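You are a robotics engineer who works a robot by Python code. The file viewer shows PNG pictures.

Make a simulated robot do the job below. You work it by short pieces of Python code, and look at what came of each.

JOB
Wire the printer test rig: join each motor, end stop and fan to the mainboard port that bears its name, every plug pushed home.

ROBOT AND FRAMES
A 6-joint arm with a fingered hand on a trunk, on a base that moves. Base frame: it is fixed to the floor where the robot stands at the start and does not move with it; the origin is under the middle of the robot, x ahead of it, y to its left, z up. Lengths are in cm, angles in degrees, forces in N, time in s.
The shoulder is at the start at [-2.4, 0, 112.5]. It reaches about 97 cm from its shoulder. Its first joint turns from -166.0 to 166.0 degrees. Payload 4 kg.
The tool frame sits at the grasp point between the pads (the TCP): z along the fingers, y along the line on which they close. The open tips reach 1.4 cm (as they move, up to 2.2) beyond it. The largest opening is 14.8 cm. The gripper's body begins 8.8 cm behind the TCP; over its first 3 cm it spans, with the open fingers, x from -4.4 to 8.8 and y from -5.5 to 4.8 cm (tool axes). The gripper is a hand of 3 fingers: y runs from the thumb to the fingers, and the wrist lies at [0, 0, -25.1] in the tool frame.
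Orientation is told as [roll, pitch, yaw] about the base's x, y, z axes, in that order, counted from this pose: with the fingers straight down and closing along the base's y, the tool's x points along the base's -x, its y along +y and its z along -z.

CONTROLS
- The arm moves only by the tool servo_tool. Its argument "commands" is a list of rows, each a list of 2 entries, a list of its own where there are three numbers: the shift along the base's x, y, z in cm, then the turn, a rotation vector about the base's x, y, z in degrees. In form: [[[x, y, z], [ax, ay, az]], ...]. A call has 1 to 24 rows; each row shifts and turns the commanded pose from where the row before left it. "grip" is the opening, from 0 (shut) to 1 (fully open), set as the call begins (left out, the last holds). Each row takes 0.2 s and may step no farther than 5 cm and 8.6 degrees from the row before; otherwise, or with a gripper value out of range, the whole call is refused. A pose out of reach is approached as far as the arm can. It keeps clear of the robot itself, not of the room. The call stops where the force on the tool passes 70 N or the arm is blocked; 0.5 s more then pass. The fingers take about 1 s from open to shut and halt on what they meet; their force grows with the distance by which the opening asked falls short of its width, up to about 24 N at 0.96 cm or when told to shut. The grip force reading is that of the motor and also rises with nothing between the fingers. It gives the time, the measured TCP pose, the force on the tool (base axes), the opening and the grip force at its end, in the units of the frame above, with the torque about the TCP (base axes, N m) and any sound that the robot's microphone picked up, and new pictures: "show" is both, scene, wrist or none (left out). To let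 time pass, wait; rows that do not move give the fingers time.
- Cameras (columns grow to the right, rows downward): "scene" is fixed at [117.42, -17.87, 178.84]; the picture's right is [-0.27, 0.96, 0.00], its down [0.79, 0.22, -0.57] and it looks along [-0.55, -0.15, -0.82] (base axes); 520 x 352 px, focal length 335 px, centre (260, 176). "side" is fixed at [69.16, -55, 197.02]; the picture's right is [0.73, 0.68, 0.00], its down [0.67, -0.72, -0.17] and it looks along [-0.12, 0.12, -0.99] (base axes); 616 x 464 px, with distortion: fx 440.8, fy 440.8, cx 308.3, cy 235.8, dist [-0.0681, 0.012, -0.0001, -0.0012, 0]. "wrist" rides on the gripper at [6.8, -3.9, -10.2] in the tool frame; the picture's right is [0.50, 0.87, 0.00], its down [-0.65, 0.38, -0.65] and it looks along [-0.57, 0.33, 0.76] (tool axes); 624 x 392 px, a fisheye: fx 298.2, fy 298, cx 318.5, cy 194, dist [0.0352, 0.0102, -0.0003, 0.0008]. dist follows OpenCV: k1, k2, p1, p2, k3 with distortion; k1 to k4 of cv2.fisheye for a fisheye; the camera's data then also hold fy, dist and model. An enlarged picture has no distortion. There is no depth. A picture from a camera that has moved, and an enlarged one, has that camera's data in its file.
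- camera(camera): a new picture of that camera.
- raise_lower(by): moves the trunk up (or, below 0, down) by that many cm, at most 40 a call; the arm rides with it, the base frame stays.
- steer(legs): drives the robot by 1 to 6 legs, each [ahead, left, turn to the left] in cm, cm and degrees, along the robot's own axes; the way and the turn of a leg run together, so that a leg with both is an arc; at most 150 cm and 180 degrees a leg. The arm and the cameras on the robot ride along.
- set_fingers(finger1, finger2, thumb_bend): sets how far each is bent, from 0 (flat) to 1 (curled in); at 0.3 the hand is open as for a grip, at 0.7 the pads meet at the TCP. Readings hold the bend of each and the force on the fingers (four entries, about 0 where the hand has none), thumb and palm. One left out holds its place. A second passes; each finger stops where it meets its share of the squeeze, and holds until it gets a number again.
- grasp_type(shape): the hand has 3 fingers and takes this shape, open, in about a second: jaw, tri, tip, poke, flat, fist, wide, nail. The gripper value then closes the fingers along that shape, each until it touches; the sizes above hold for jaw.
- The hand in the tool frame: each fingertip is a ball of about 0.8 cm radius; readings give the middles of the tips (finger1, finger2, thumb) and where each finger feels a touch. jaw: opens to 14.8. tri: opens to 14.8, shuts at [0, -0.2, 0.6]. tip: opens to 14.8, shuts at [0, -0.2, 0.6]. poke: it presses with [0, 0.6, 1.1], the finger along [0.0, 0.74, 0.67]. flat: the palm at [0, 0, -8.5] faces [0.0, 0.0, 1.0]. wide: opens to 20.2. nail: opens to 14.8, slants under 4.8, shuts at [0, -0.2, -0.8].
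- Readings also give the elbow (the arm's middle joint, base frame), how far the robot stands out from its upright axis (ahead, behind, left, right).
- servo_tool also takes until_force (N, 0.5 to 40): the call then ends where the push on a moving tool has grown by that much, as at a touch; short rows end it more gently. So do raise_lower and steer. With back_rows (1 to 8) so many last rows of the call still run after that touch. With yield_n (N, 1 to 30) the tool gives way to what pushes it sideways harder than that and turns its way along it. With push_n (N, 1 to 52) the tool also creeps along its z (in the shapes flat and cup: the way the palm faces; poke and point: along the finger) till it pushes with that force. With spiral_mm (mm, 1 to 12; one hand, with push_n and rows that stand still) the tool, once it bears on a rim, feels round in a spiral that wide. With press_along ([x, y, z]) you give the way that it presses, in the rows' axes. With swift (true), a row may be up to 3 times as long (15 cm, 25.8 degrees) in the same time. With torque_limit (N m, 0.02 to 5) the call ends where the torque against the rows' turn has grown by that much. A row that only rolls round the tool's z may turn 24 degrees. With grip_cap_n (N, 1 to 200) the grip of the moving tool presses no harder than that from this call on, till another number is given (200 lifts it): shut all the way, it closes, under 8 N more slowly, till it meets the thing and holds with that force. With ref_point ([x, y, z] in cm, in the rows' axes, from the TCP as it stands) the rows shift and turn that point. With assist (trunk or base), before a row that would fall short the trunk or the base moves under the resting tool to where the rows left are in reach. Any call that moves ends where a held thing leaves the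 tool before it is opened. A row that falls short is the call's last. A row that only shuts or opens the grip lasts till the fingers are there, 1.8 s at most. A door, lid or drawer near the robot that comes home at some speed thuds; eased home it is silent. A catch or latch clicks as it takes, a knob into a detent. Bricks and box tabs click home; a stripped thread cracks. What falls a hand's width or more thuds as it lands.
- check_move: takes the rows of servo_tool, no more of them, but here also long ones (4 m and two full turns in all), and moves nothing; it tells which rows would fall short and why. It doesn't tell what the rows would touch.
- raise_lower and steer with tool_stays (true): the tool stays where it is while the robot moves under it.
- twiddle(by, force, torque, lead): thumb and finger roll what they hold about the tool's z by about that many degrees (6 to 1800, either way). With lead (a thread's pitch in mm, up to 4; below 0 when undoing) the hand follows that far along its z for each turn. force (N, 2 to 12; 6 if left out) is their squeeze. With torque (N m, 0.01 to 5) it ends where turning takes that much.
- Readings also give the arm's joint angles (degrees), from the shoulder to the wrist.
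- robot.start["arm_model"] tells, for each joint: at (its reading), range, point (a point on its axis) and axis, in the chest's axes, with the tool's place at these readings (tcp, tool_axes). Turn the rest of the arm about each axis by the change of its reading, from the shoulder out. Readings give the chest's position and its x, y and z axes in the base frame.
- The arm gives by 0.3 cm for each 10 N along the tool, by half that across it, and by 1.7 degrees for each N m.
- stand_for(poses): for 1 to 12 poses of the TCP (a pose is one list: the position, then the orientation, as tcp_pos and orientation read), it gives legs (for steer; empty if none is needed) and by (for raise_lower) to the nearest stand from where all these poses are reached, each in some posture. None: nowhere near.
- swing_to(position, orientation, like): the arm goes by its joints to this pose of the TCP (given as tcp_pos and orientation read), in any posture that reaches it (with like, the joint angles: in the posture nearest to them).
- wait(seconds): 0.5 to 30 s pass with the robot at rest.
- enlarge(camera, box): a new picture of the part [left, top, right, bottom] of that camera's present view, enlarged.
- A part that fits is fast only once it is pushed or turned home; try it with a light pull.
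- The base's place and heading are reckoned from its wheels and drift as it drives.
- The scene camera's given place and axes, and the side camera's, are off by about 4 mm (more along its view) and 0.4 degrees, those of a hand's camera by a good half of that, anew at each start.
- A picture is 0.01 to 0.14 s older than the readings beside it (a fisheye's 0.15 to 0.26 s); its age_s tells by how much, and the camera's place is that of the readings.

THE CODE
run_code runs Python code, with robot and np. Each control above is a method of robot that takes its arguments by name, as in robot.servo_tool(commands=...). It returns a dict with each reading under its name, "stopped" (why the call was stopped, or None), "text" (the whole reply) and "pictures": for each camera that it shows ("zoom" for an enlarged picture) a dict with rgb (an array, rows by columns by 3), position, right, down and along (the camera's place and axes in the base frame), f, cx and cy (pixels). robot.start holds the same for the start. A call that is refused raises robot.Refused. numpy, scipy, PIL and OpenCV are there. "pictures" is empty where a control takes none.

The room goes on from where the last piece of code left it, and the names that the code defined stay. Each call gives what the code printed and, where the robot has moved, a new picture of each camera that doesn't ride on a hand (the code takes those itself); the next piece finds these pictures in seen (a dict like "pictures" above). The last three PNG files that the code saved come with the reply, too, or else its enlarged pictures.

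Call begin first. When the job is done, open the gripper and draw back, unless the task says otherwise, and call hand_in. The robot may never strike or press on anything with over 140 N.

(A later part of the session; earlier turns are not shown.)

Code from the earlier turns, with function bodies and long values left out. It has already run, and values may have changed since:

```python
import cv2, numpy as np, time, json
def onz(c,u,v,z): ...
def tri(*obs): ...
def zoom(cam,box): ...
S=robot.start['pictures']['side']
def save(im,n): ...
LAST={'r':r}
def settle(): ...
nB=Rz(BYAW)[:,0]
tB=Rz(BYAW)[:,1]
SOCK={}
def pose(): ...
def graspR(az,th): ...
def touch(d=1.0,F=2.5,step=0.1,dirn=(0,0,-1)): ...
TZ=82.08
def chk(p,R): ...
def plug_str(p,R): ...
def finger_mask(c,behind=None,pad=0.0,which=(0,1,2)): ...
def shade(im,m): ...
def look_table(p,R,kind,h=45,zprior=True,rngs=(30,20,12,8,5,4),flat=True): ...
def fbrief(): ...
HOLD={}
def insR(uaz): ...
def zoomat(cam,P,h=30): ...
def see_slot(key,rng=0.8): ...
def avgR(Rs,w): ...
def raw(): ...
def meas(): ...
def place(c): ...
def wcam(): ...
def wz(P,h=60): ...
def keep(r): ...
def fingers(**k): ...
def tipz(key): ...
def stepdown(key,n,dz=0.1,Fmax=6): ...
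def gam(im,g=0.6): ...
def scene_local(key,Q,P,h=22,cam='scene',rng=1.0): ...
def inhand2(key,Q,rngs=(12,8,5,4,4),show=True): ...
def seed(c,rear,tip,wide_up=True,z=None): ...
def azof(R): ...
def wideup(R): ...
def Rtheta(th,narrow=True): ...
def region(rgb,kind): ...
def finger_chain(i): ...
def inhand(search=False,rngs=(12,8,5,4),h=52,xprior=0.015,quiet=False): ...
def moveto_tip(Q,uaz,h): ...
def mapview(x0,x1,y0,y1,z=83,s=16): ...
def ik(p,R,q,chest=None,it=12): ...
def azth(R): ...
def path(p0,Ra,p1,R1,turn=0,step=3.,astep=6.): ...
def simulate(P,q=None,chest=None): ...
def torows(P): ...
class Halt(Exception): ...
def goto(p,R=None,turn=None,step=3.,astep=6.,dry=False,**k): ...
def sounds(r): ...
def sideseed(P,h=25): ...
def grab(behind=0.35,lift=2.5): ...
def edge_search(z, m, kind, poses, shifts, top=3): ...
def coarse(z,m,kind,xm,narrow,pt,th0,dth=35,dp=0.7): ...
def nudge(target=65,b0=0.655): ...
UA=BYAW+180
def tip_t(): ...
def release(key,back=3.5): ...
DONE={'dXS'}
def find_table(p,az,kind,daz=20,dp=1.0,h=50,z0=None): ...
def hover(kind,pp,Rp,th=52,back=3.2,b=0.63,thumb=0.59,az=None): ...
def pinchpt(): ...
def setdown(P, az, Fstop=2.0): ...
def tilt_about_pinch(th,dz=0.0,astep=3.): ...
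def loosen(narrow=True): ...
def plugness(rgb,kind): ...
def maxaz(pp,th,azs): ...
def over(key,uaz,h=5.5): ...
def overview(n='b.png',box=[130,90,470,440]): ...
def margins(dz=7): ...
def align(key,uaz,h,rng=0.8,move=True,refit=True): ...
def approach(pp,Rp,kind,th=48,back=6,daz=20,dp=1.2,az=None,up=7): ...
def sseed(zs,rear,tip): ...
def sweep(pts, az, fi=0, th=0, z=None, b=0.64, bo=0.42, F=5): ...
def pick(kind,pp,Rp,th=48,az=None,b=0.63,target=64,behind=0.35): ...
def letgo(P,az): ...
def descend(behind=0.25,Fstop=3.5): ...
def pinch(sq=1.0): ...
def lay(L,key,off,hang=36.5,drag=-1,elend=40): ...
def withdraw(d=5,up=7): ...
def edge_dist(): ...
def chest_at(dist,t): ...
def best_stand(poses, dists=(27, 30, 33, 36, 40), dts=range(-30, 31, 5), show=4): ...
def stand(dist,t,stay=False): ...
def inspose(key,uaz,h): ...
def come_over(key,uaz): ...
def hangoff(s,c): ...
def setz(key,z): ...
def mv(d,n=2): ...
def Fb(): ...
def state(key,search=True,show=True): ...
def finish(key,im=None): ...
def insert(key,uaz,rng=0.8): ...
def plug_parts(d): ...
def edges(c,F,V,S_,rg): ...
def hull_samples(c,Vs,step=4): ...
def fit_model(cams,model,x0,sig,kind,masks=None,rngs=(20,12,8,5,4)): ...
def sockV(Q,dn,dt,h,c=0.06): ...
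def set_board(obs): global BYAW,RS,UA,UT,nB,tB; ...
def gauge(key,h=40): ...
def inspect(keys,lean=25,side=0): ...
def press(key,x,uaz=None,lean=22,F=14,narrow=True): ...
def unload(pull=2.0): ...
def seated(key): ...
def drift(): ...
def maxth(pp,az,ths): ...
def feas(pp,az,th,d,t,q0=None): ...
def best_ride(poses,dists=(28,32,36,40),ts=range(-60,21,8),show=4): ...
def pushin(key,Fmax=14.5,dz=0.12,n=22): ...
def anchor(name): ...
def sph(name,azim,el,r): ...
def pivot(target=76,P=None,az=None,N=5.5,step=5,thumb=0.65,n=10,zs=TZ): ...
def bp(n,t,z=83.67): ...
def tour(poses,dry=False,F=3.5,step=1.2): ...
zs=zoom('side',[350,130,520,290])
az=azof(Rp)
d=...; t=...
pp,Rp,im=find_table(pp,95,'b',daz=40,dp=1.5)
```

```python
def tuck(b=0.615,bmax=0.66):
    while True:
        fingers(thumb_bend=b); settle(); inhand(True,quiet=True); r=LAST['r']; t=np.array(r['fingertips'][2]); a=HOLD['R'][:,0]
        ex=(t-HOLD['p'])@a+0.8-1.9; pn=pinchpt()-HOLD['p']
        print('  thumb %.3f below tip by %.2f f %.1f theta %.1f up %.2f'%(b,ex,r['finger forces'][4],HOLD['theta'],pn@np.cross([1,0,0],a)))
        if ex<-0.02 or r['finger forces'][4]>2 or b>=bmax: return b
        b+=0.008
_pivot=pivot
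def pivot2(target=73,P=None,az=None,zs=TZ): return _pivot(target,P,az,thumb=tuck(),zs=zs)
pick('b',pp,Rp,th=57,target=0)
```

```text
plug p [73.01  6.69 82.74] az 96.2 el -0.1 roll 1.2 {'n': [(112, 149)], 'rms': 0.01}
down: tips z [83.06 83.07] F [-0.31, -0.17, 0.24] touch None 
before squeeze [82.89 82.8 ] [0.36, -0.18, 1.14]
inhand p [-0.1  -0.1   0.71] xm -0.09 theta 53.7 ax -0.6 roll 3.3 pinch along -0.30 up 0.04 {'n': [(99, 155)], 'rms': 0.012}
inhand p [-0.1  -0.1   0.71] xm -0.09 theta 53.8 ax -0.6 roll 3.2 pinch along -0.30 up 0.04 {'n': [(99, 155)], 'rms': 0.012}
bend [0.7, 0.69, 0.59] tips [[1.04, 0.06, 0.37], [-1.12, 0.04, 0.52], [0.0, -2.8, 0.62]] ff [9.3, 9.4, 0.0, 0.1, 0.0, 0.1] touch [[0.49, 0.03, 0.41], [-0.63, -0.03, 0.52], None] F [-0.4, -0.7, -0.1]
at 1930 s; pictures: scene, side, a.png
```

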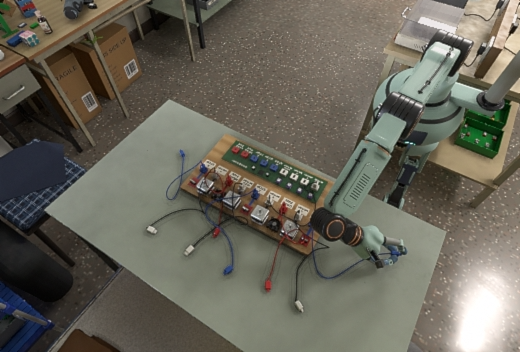

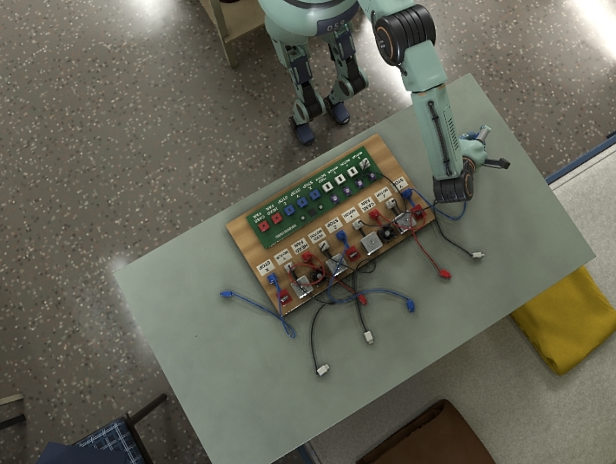

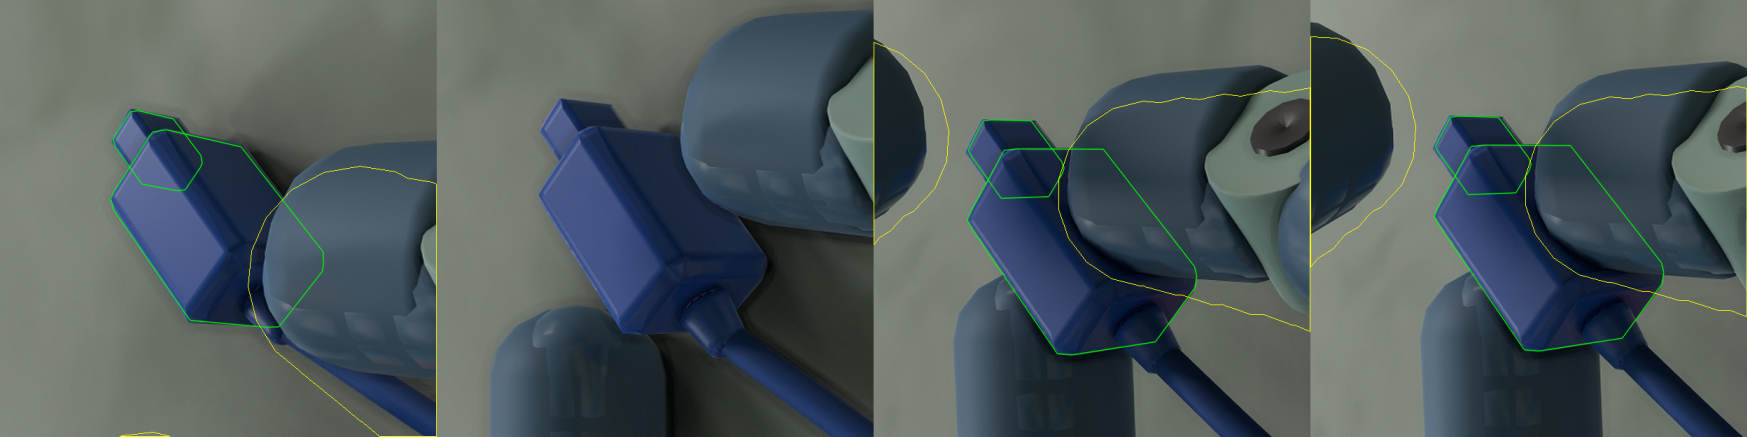

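```python
goto(pose()[0]+[-1,-1,4],graspR(100,20),step=1.2,until_force=4)
save(pivot2(70,P=[71,3],az=110),'b.png'); fbrief()
```

```text
thumb 0.615 below tip by 0.23 f 0.1 theta 53.5 up 0.06
  thumb 0.623 below tip by 0.08 f 0.0 theta 54.0 up 0.02
  thumb 0.631 below tip by 0.03 f 0.0 theta 54.0 up 0.02
  thumb 0.639 below tip by 0.04 f 0.1 theta 54.0 up 0.01
  thumb 0.647 below tip by -0.11 f 0.3 theta 54.3 up -0.00
stands: tip z 81.98 [-0.48, 0.37, 4.8] [10.4, 10.4, 0.0, 0.0, 0.3, 0.0]
  th -31 theta 58.6 lean 0.7 along -0.21 up 0.05 [0.43, -0.32, 6.46] 0.0 [(69, 152)]
  th -25 theta 63.7 lean 0.8 along -0.19 up 0.09 [0.26, -1.02, 5.36] 0.1 [(69, 149)]
  th -21 theta 67.3 lean 1.9 along -0.17 up 0.10 [0.35, -1.68, 4.93] 0.0 [(72, 146)]
  th -16 theta 74.6 lean -0.2 along -0.16 up 0.13 [0.12, -1.52, 4.45] 0.0 [(80, 144)]
inhand p [-0.05  0.1   0.64] xm -0.04 theta 64.6 ax -0.4 roll 2.2 pinch along -0.17 up 0.01 {'n': [(93, 149)], 'rms': 0.01}
bend [0.7, 0.69, 0.6] tips [[1.09, 0.16, 0.42], [-1.2, 0.16, 0.54], [0.03, -2.73, 0.62]] ff [9.1, 9.2, 0.0, 0.0, 0.0, 0.0] touch [[0.61, 0.23, 0.39], [-0.69, 0.18, 0.51], None] F [0.3, 0.7, 0.0]
at 1957 s; pictures: scene, side, b.png
```

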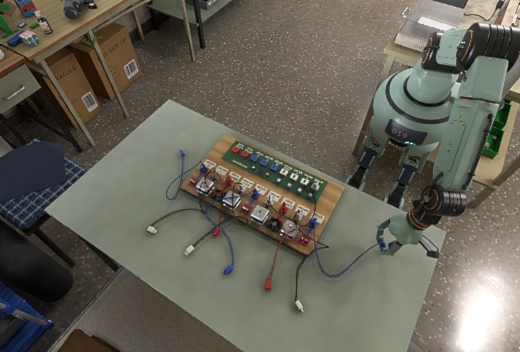

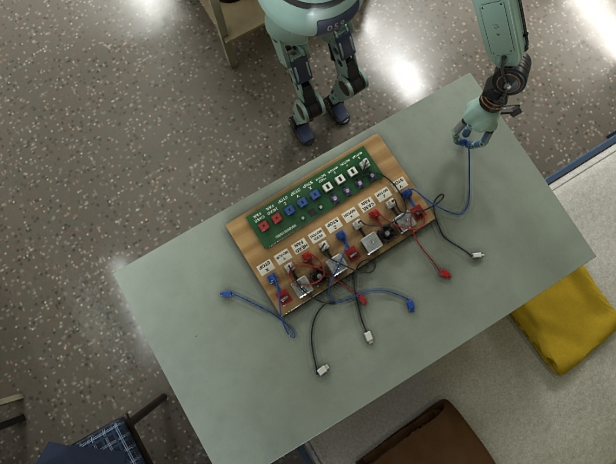

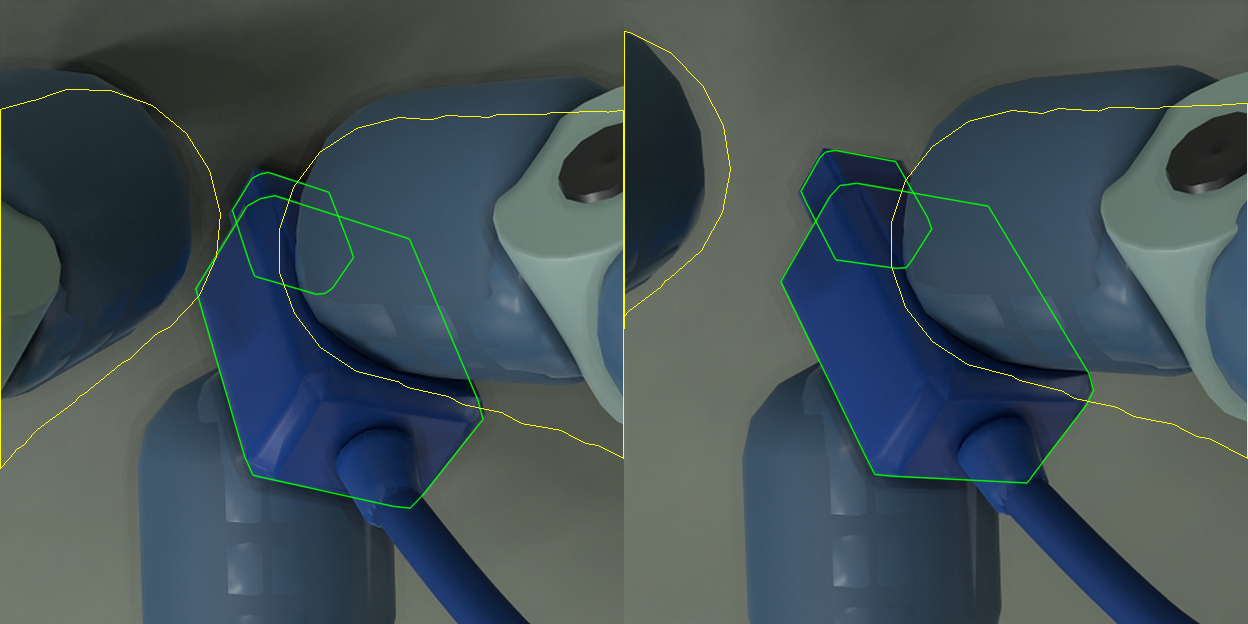

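```python
W=[(sph('YS',75,40,28),graspR(125,-25)),(sph('YS',60,80,30),graspR(150,-25)),(sph('YS',-115,65,30),graspR(UA,-25)),(sph('YS',-120,32,30),graspR(UA,-25))]
tour(W,dry=True); tour(W)
come_over('mYS',UA); save(align('mYS',UA,4,rng=1.4),'a.png'); overview(); save(wcam()['rgb'],'c.png')
```

```text
[ 74.   3. 106.] [-16.  25.   0.  86. -29.  49.  70.] 57 3 0.0
[ 71. -13. 118.] [ 7. 18.  0. 78. -2. 51.  7.] 60 10 0.0
[ 63. -29. 115.] [ 29.  24.   0.  74.  19.  55. -37.] 60 7 0.0
[ 56. -39. 104.] [ 41.  35.   0.  75.  29.  48. -57.] 62 3 0.0
(np.float64(47.90802815340894), 36, 16.9, 51, 10, [45.0, 42.0, 0.0, 96.0, 54.0, 28.0, -89.0])
(np.float64(47.529454217148306), 33, 16.9, 46, 9, [47.0, 40.0, 0.0, 101.0, 58.0, 28.0, -96.0])
(np.float64(47.38249779698039), 40, 16.9, 58, 11, [42.0, 45.0, 0.0, 89.0, 48.0, 29.0, -79.0])
(np.float64(47.16634797122629), 33, 21.9, 55, 9, [51.0, 44.0, 0.0, 92.0, 51.0, 32.0, -90.0])
base [15.83, 12.98, -17.0] None
stand [36.  16.8]
t 1994.5 p [48.86, -37.14, 93.81] o [25.4, 0.5, -109.0] F [0.0, 0.2, 0.5] T [-0.01, 0.02, 0.01] w 1.55 ff 9.1 q [45.8, 34.8, 0.0, 96.0, 45.3, 32.9, -78.9]   []
descent ends [ 45.    42.31   0.    96.08  55.06  27.63 -89.77] margin 51 jump 2 err 0.001
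inhand p [-0.01  0.07  0.58] xm -0.01 theta 62.2 ax 0.1 roll 2.0 pinch along -0.12 up -0.03 {'n': [(91, 152)], 'rms': 0.011}
slot [ 49.16 -37.59  85.8 ] 0.92 moved [-0.05 -0.15] tip-slot n,t,z [-0.17  0.3   5.53] axis [-0.04  0.02 -1.  ]
at 1996 s; pictures: scene, side, a.png, b.png, c.png
```

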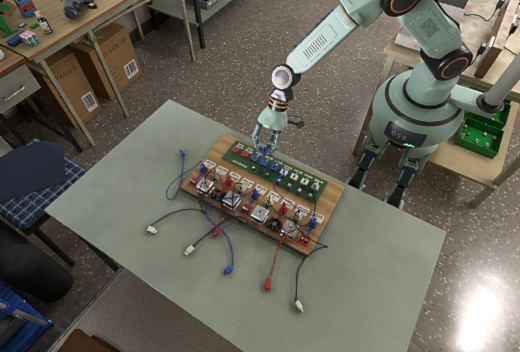

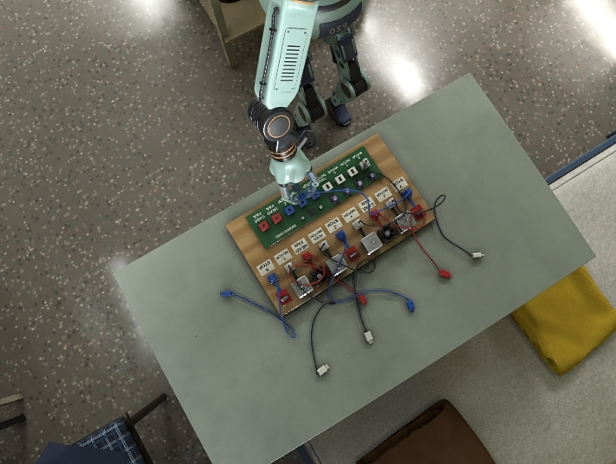

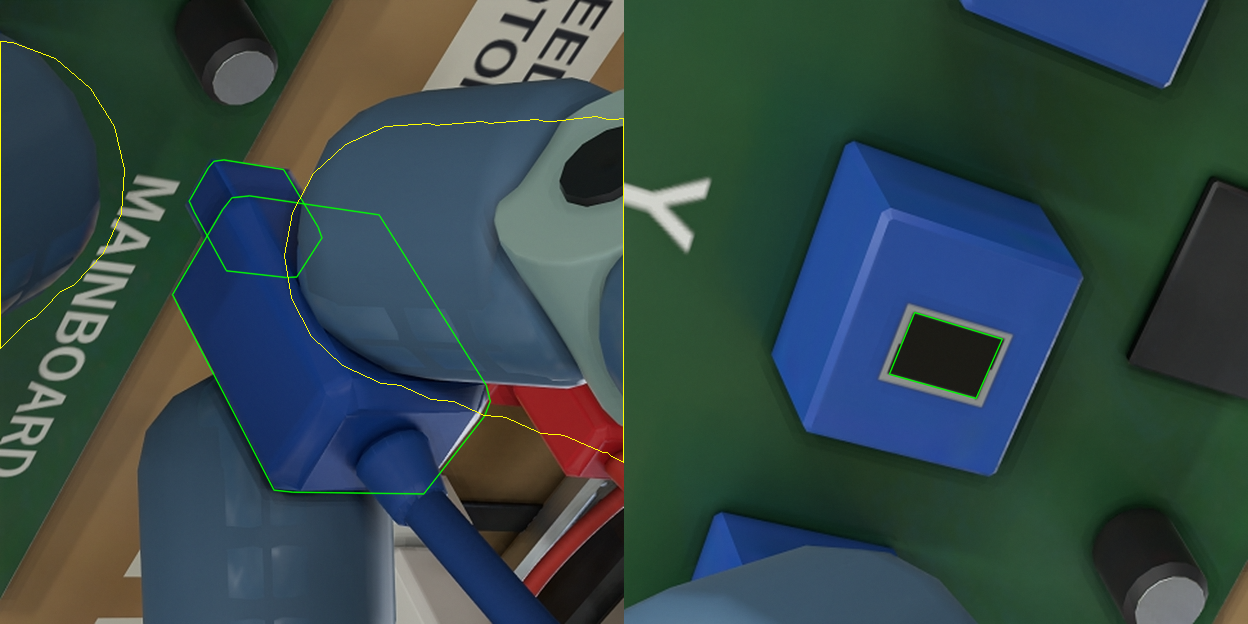

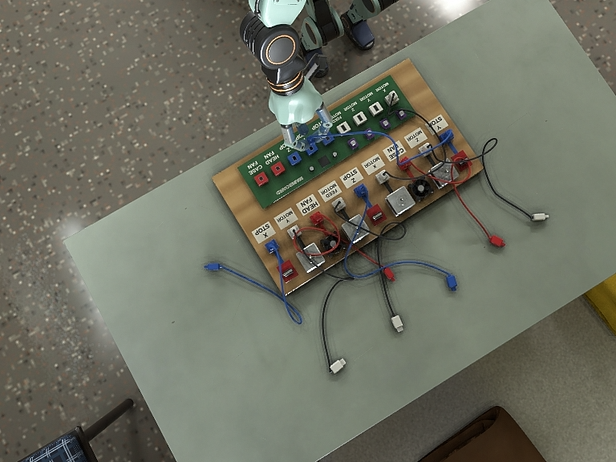

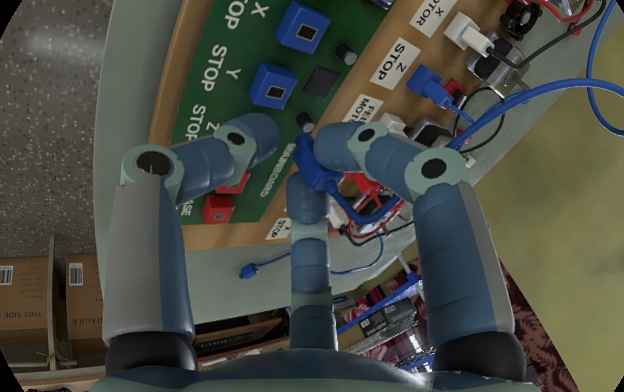

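```python
fingers(thumb_bend=0.607); insert('mYS',UA)
```

```text
inhand p [-0.04  0.08  0.62] xm -0.03 theta 62.0 ax 0.4 roll 1.6 pinch along -0.16 up -0.00 {'n': [(97, 153)], 'rms': 0.012}
slot [ 49.09 -37.55  85.8 ] 0.92 moved [-0.07  0.04] tip-slot n,t,z [ 0.1  -0.06  3.94] axis [-0.    0.01 -1.  ]
inhand p [-0.03  0.08  0.61] xm -0.03 theta 62.1 ax 0.5 roll 2.2 pinch along -0.15 up -0.01 {'n': [(93, 153)], 'rms': 0.011}
slot [ 49.03 -37.62  85.8 ] 0.91 moved [-0.06 -0.07] tip-slot n,t,z [0.02 0.04 2.37] axis [-0.  0. -1.]
0.10:-0.3(-0.1,0.3) 0.10:-0.1(0.5,0.3) 0.02:0.5(0.4,-0.7) -0.10:1.0(0.1,-0.5) -0.23:2.1(-0.1,-0.0) -0.27:4.5(0.6,-0.3) -0.26:6.0(0.8,-0.6)[-4,1 d-0.12] -0.26:6.6(0.2,-0.5)[-3,2 d-0.19] -0.39:6.9(0.6,-0.6)[-8,5 d-0.29] -0.41:8.1(-0.1,-1.0)[-9,6 d-0.35] -0.41:9.4(0.1,0.0)[-7,6 d-0.42] -0.65:7.1(-0.5,-0.4)['heard: snap'] -0.69:6.8(-0.7,-0.5) -0.80:8.1(-1.1,-0.2) -0.84:9.3(-1.0,-0.2) -0.80:11.8(-1.6,-0.3) -0.85:13.6(-0.9,0.4) -0.81:15.8(-1.3,0.1)
pull 12.4 8.6 5.7 3.9 3.6 1.6 0.2 -1.7 -3.1
mYS gap 0.04 tilt -0.7 1.1 shift [ 0.1  -0.05 -0.17] [(307, 373)] 0.008
seated mYS 11
at 2025 s; pictures: scene, side, a.png
```

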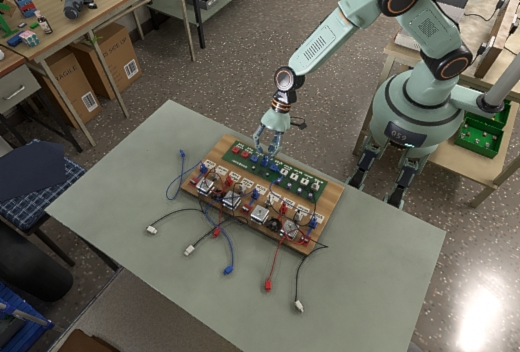

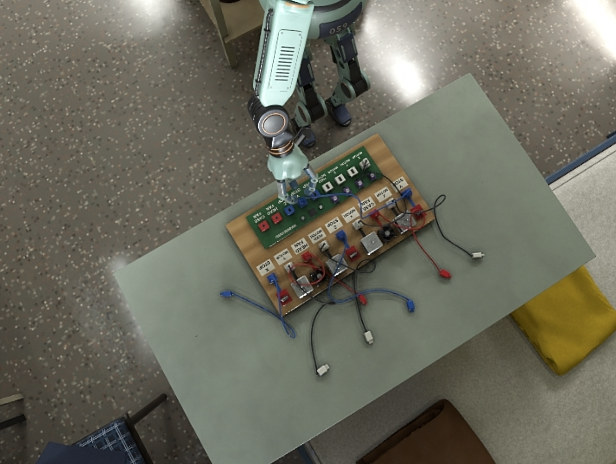

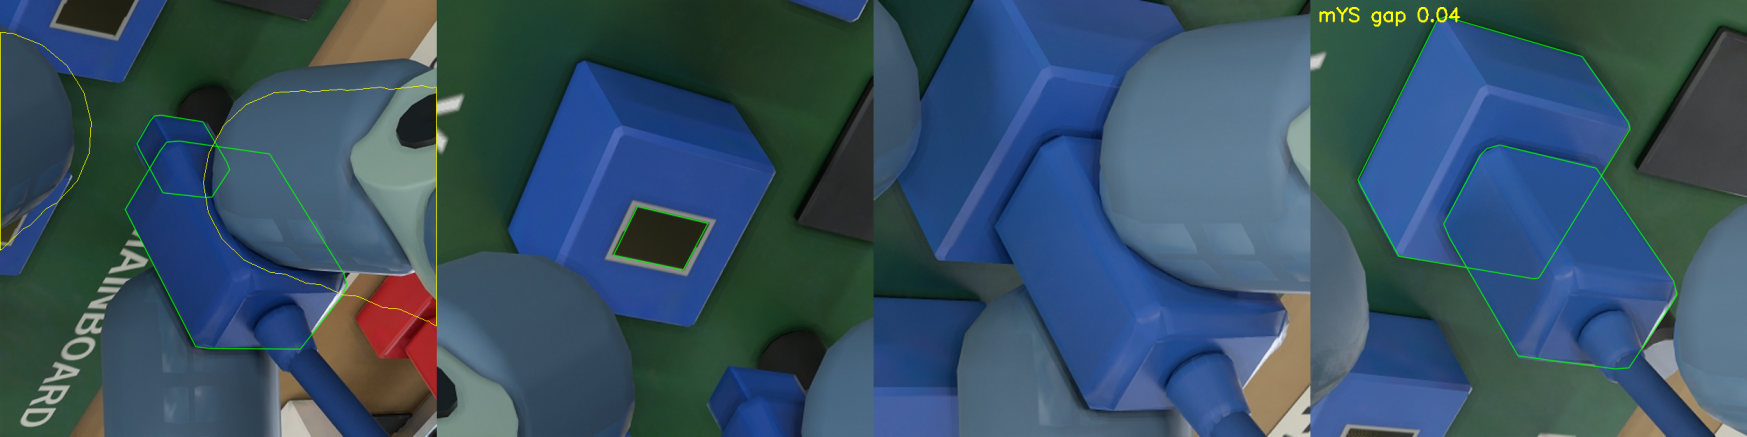

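```python
withdraw(); goto(pose()[0]+[0,14,10],step=2,until_force=4)
zs=zoom('side',[240,140,440,290]); save(zs['rgb'],'a.png'); zc=zoom('scene',[190,135,345,260]); save(zc['rgb'],'b.png')
z1=zoom('side',[300,260,430,385]); save(z1['rgb'],'c.png')
```

```text
at 2038 s; pictures: scene, side, a.png, b.png, c.png
```

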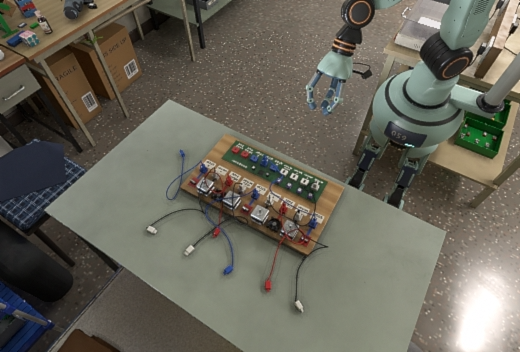

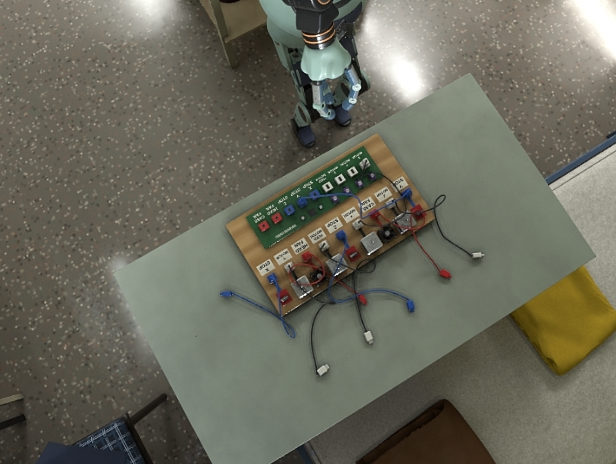

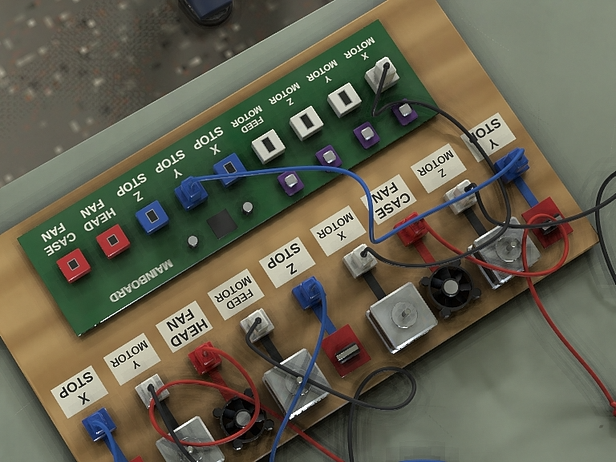

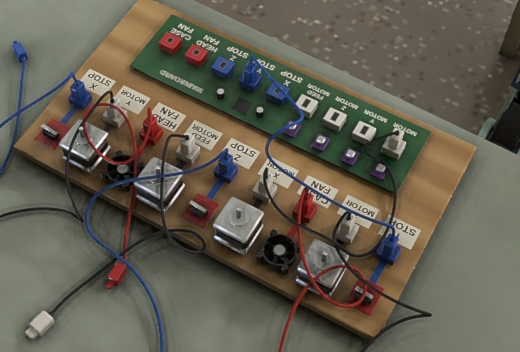

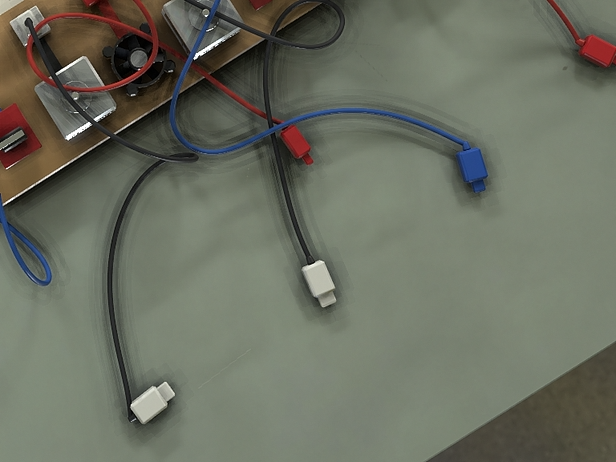

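```python
def curve3(ca,pa,cb,pb):
    pb=np.array(pb,float); s=np.linspace(0,len(pb)-1,200); B=np.c_[np.interp(s,range(len(pb)),pb[:,0]),np.interp(s,range(len(pb)),pb[:,1])]
    for a in pa:
        best=min((tri((ca,*a),(cb,*b)) for b in B),key=lambda x:x[1][0]); q=best[0]+drift()-SOCK['dZS']
        print(a,'n %.1f t %.1f z %.1f'%(q@nB,q@tB,best[0][2]),best[1])
curve3(zs,[(193,183),(230,172),(265,168),(300,168),(350,172),(368,195)],zc,[(253,60),(270,75),(295,100),(302,115),(280,135),(267,150),(272,165)])
q=tri((zs,229,168),(zc,280,92))[0]+drift()-SOCK['dZS']; print(q@nB,q@tB); q=SOCK['mXS']-SOCK['dZS']; print(q@nB,q@tB)
```

```text
(193, 183) n -16.6 t -1.6 z 69.9 [0.02, 0.02]
(230, 172) n -11.2 t -0.9 z 89.6 [0.01, 0.01]
(265, 168) n -9.9 t 1.6 z 90.4 [0.01, 0.01]
(300, 168) n -8.1 t 3.7 z 92.4 [0.0, 0.0]
(350, 172) n -5.3 t 6.4 z 94.7 [0.04, 0.04]
(368, 195) n -1.7 t 4.6 z 103.8 [0.0, 0.0]
-12.594641018208682 -0.15855266035669496
-12.5 1.047894504040094e-15
at 2038 s; pictures: none, as the robot has not moved
```

```python
def rigboxes():
    B=[((-19.5,10.5),(-24.8,24.8),83.7,'wood'),((-16.5,-5.5),(-18.5,18.5),85.9,'pcb')]
    for k in SOCK:
        q=SOCK[k]-SOCK['dZS']; n,t=q@nB,q@tB
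        if k in DONE: B.append(((n-0.9,n+0.9),(t-0.7,t+0.7),SOCK[k][2]+3.0,k))
        if k[0]=='d':
            if k[2]=='M': B+= [((n+3.3,n+8.2),(t-2.4,t+2.4),87.7,'motor'+k),((n+5.3,n+6.2),(t-0.4,t+0.4),89.6,'shaft'+k)]
            else: B.append(((n+3.3,n+8.2),(t-2.2,t+2.2),86.0,'dev'+k))
    return B
def handpts():
    P=[]
    for sx in (1,-1): P+=[([sx*2.0,0.7,0.6],0.85),([sx*3.1,1.35,-1.8],1.0),([sx*4.7,2.3,-4.3],1.1),([sx*4.2,2.1,-6.5],1.1)]
    for z in (-8.8,-11.2,-13.6):
        for x,y in ((3.2,2.2),(-3.2,2.2),(0,3.6),(0,-3.6),(3.2,-2.2),(-3.2,-2.2)): P.append(([x,y,z],1.2))
    P+=[([0,0,-17],4.2),([0,0,-21],4.5),([0,0,-25],5.5),([6.8,-3.9,-10.2],2.2)]
    return P
def clear(p,R,show=True):
    out=[]
    for c,r in handpts():
        w=p+R@np.array(c,float); q=w-SOCK['dZS']; n,t=q@nB,q@tB
        for (n0,n1),(t0,t1),zt,name in rigboxes():
            out.append((round(float(np.linalg.norm([max(n0-n,0,n-n1),max(t0-t,0,t-t1),max(w[2]-zt,0)])-r),1),name,c))
    out.sort(key=lambda x:x[0])
    if show: print(out[:2])
    return out[0][0]
z2=zoom('side',[200,255,310,345]); save(z2['rgb'],'a.png')
for px in [(374,134),(436,222),(282,317),(227,225)]:
    q=onz(S,*px,83.67)+drift()-SOCK['dZS']; print(round(q@nB,1),round(q@tB,1))
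```

```text
-19.5 22.7
9.7 24.0
10.6 -23.3
-17.3 -24.0
at 2038 s; pictures: a.png
```

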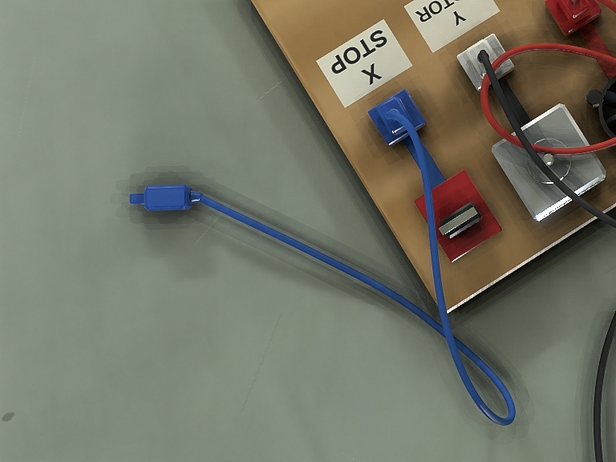

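```python
pp,Rp=sseed(z2,(192,198),(130,200)); az=azof(Rp)
for th in (30,35,40,45,50,55):
    R=graspR(az,th); print(th,end=' '); clear(pp-R@[0,0.62,0.58],R); print('   ',end=''); clear(pp-R@[0,0.8,0.6]-R[:,2]*3.2,R)
d,t=best_ride([(pp+[0,0,16],graspR(az,30)),(pp,graspR(az,48)),(pp+[-3,-3,8],graspR(az,10)),(pp+[-3,-3,2],graspR(az,-42))],dists=(29,34,40),ts=(-60,-50,-40,-30,-20))
```

```text
p [ 51.35 -68.23  82.88] az -135.0 el -0.0 roll 0.0
30 [(2.2, 'wood', [4.7, 2.3, -4.3]), (3.6, 'dXS', [3.2, 2.2, -8.8])]
   [(3.7, 'dXS', [4.7, 2.3, -4.3]), (3.8, 'dXS', [4.2, 2.1, -6.5])]
35 [(1.8, 'wood', [4.7, 2.3, -4.3]), (2.8, 'dXS', [3.2, 2.2, -8.8])]
   [(2.9, 'dXS', [4.2, 2.1, -6.5]), (3.1, 'dXS', [4.7, 2.3, -4.3])]
40 [(1.3, 'wood', [4.7, 2.3, -4.3]), (2.0, 'devdXS', [0, 3.6, -8.8])]
   [(2.0, 'dXS', [4.2, 2.1, -6.5]), (2.5, 'dXS', [4.7, 2.3, -4.3])]
45 [(0.9, 'wood', [4.7, 2.3, -4.3]), (1.2, 'devdXS', [0, 3.6, -8.8])]
   [(1.1, 'dXS', [4.2, 2.1, -6.5]), (1.7, 'dXS', [3.2, 2.2, -8.8])]
50 [(0.2, 'dXS', [3.2, 2.2, -11.2]), (0.5, 'wood', [4.7, 2.3, -4.3])]
   [(0.4, 'dXS', [4.2, 2.1, -6.5]), (0.7, 'dXS', [3.2, 2.2, -8.8])]
55 [(-0.8, 'dXS', [3.2, 2.2, -11.2]), (-0.0, 'devdXS', [0, 3.6, -11.2])]
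   [(-0.3, 'dXS', [3.2, 2.2, -8.8]), (-0.1, 'dXS', [4.2, 2.1, -6.5])]
(np.float64(43.8), 34, -20, 36, 13, [12.0, 71.0, 0.0, 47.0, -45.0, 77.0, -54.0], [45.0, 70.0, 0.0, 47.0, 46.0, 79.0, -126.0])
(np.float64(43.5), 29, -20, 37, 14, [13.0, 62.0, 0.0, 67.0, -48.0, 69.0, -46.0], [48.0, 63.0, 0.0, 62.0, 46.0, 75.0, -134.0])
(np.float64(42.5), 34, -30, 36, 14, [3.0, 67.0, 0.0, 54.0, -43.0, 79.0, -46.0], [39.0, 57.0, 0.0, 74.0, 52.0, 65.0, -133.0])
(np.float64(42.1), 29, -30, 32, 16, [4.0, 60.0, 0.0, 72.0, -45.0, 72.0, -39.0], [42.0, 53.0, 0.0, 84.0, 53.0, 63.0, -140.0])
at 2038 s; pictures: none, as the robot has not moved
```

```python
goto(pose()[0]+[0,0,2],graspR(UA+20,0),step=2.5)
stand(38,-42); stand(29,-42)
pp,Rp,im=approach(pp,Rp,'b',th=25,dp=2.0,up=8); save(im,'b.png'); save(wcam()['rgb'],'c.png')
```

```text
base [-2.63, -43.13, -17.2] None
stand [ 38.2 -42.2]
base [6.62, -45.34, -16.9] None
stand [ 28.7 -41.7]
t 2052.4 p [53.23, -66.37, 88.26] o [-24.6, 0.1, -45.0] F [1.0, 0.0, 0.2] T [0.02, -0.02, 0.02] w 3.7 ff 0.0 q [-2.7, 43.2, 0.0, 85.0, -24.9, 59.9, -44.0]   []
found p [ 49.86 -68.02  82.74] az -136.7 el 0.2 roll 0.6 {'n': [(167, 177)], 'rms': 0.008}
at 2052 s; pictures: scene, side, b.png, c.png
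```

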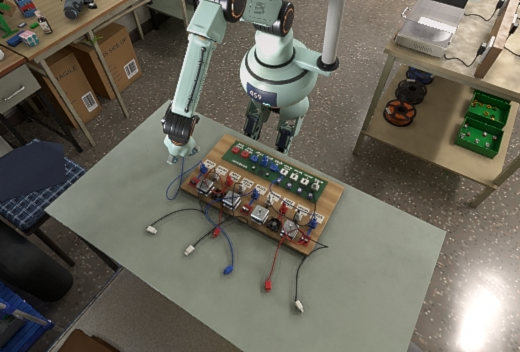

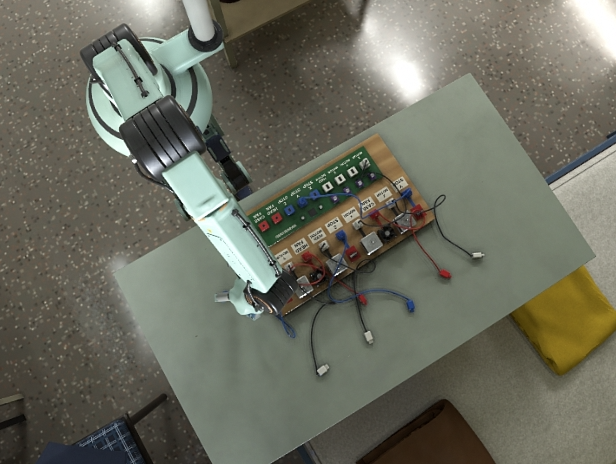

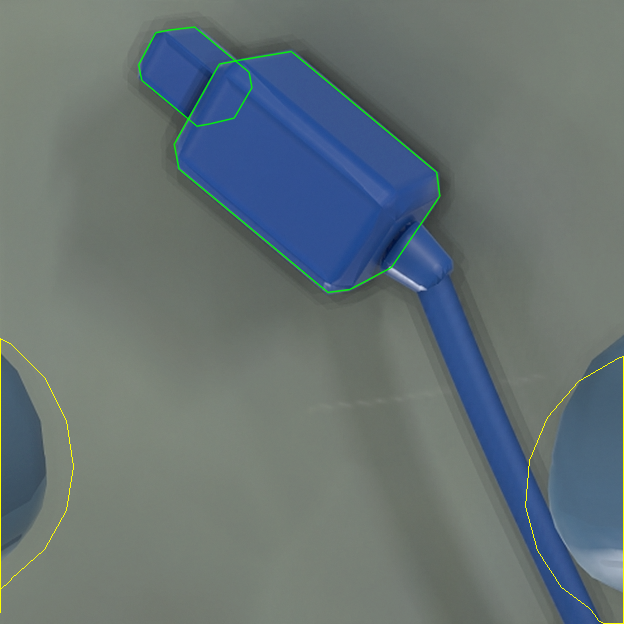

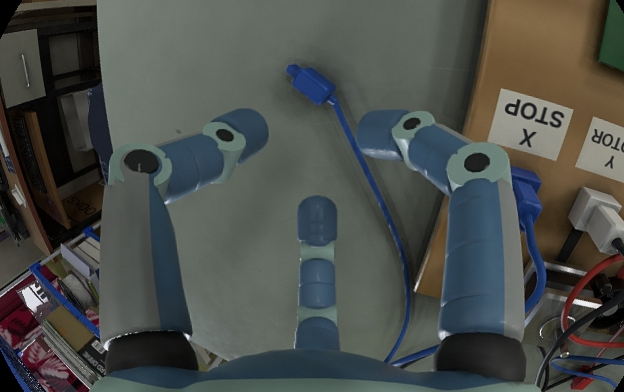

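```python
pick('b',pp,Rp,th=25,target=0); fingers(thumb_bend=0.56)
R=graspR(-145,HOLD['theta']); goto(np.array([43.5,-77,TZ+3.0])-R@HOLD['p'],R,step=0.8,until_force=4)
pp=letgo([43,-77.3],-145)
pp,Rp,im=find_table(pp,-145,'b',daz=30,dp=1.2); save(im,'b.png'); save(wcam()['rgb'],'c.png')
```

```text
plug p [ 49.85 -68.08  82.72] az -135.8 el -0.6 roll 1.0 {'n': [(129, 167)], 'rms': 0.011}
down: tips z [83.16 83.06] F [-0.03, -0.01, 0.38] touch None 
before squeeze [82.98 82.89] [0.22, 0.46, 2.66]
inhand p [-0.03 -0.35  0.67] xm -0.00 theta 21.2 ax -1.6 roll -2.3 pinch along -0.47 up 0.05 {'n': [(92, 166)], 'rms': 0.016}
inhand p [-0.02 -0.35  0.67] xm -0.00 theta 21.6 ax -1.9 roll -2.4 pinch along -0.47 up 0.05 {'n': [(93, 166)], 'rms': 0.016}
bend [0.7, 0.69, 0.59] tips [[1.11, -0.01, 0.36], [-1.16, 0.14, 0.54], [-0.01, -2.79, 0.59]] ff [9.0, 9.2, 0.0, 0.0, 0.0, 0.0] touch [[0.65, 0.08, 0.4], [-0.61, 0.11, 0.52], None] F [-0.3, 0.1, -0.8]
let go from 0.6 cm [4.4, 0.0, 0.1, 0.0, 0.0, 0.1]
found p [ 43.26 -77.12  82.71] az -144.9 el 2.3 roll 0.4 {'n': [(164, 170)], 'rms': 0.011}
at 2079 s; pictures: scene, side, a.png, b.png, c.png
```

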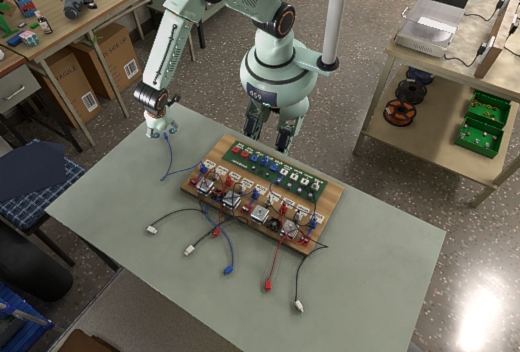

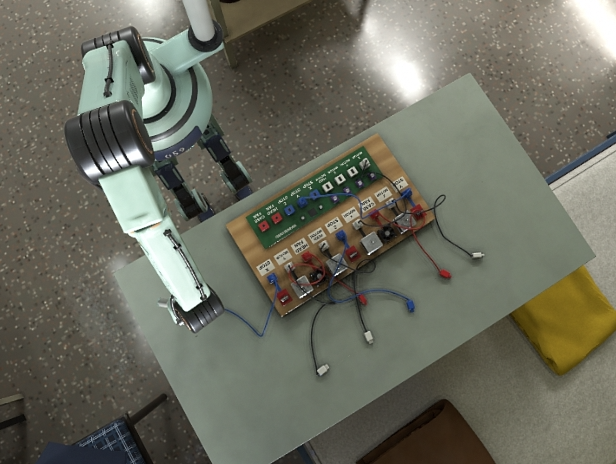

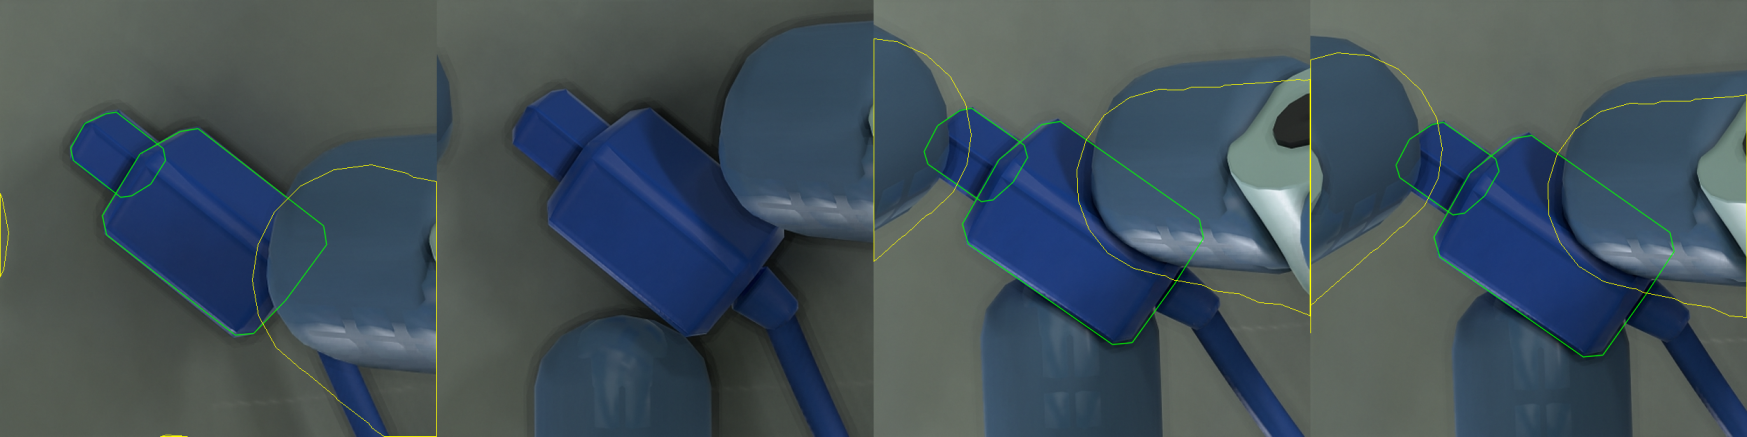

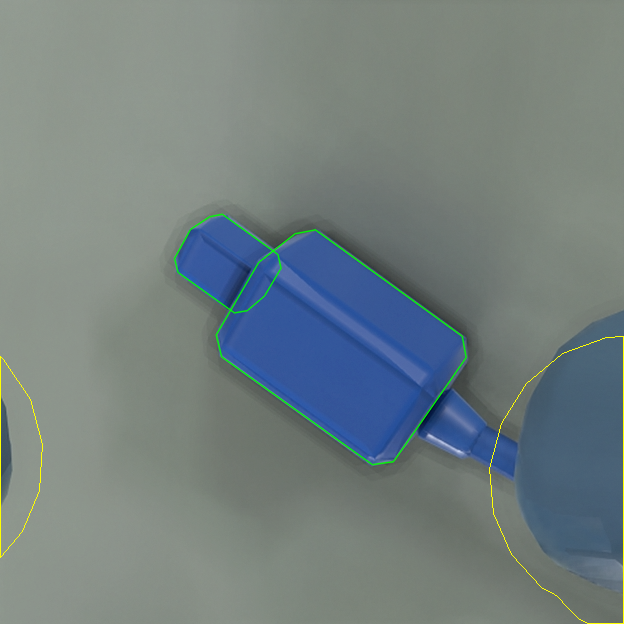

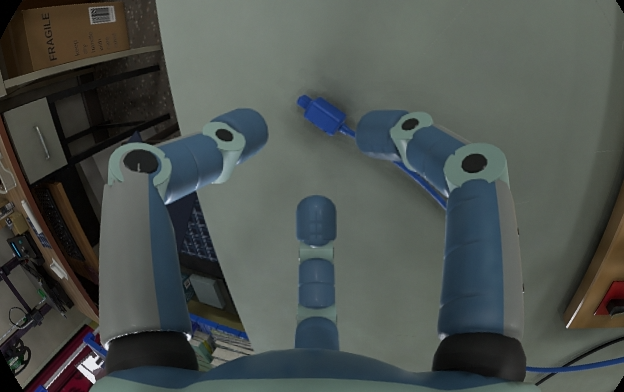

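```python
R=graspR(azof(Rp),57); c=min(clear(pp-R@[0,0.62,0.58],R),clear(pp-R@[0,0.8,0.6]-R[:,2]*3.2,R))
assert c>1.5
pick('b',pp,Rp,th=57,target=0)
goto(pose()[0]+[1,0,4],graspR(-145,20),step=1.2,until_force=4)
print(goto(np.array([46,-76,85.]),graspR(-145,-37),dry=True))
save(pivot2(70,P=[46,-76],az=-145),'b.png'); fbrief()
```

```text
[(6.3, 'devdXS', [0, 0, -25]), (6.4, 'dXS', [0, 0, -25])]
[(7.0, 'dXS', [0, 0, -17]), (7.0, 'devdXS', [0, 0, -17])]
plug p [ 43.26 -77.14  82.75] az -144.0 el -0.0 roll -0.7 {'n': [(108, 151)], 'rms': 0.007}
down: tips z [83.02 82.92] F [0.11, 0.3, -0.11] touch None 
before squeeze [82.88 82.83] [0.66, -0.3, -0.05]
inhand p [-0.04 -0.04  0.74] xm -0.03 theta 55.0 ax 1.0 roll 2.3 pinch along -0.36 up 0.18 {'n': [(95, 155)], 'rms': 0.012}
inhand p [-0.04 -0.03  0.74] xm -0.03 theta 55.0 ax 1.1 roll 2.4 pinch along -0.35 up 0.18 {'n': [(95, 155)], 'rms': 0.013}
bend [0.7, 0.69, 0.59] tips [[1.07, -0.03, 0.34], [-1.19, 0.07, 0.35], [-0.02, -2.85, 0.61]] ff [9.9, 9.8, 0.0, 0.1, 0.0, 0.0] touch [[0.61, 0.01, 0.37], [-0.61, 0.08, 0.46], None] F [0.3, 0.3, 0.0]
[(0, [36.0, 43.0, 0.0, 104.0, 64.0, 47.0, -142.0], 30, 12, np.float64(0.0))]
  thumb 0.615 below tip by 0.06 f 0.1 theta 55.8 up 0.16
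  thumb 0.623 below tip by 0.03 f 0.1 theta 55.9 up 0.18
  thumb 0.631 below tip by -0.10 f 0.0 theta 56.2 up 0.17
stands: tip z 82.00 [-1.07, -0.73, 5.1] [10.8, 10.3, 0.0, 0.1, 0.0, 0.1]
  th -30 theta 60.0 lean 0.2 along -0.31 up 0.18 [-0.31, 0.12, 3.93] 0.0 [(72, 152)]
  th -25 theta 65.3 lean -0.5 along -0.29 up 0.13 [0.66, 0.72, 5.16] 0.1 [(88, 150)]
  th -20 theta 71.2 lean -1.2 along -0.14 up 0.12 [0.94, 1.27, 6.04] 0.1 [(87, 145)]
inhand p [-0.11  0.08  0.81] xm -0.11 theta 59.7 ax 1.3 roll 2.6 pinch along -0.34 up 0.15 {'n': [(93, 151)], 'rms': 0.011}
bend [0.7, 0.69, 0.6] tips [[1.03, 0.17, 0.34], [-1.24, 0.06, 0.55], [0.01, -2.72, 0.64]] ff [10.0, 10.0, 0.0, 0.0, 0.0, 0.1] touch [[0.46, 0.14, 0.41], [-0.7, 0.17, 0.36], None] F [0.3, 0.4, 0.2]
at 2112 s; pictures: scene, side, a.png, b.png
```

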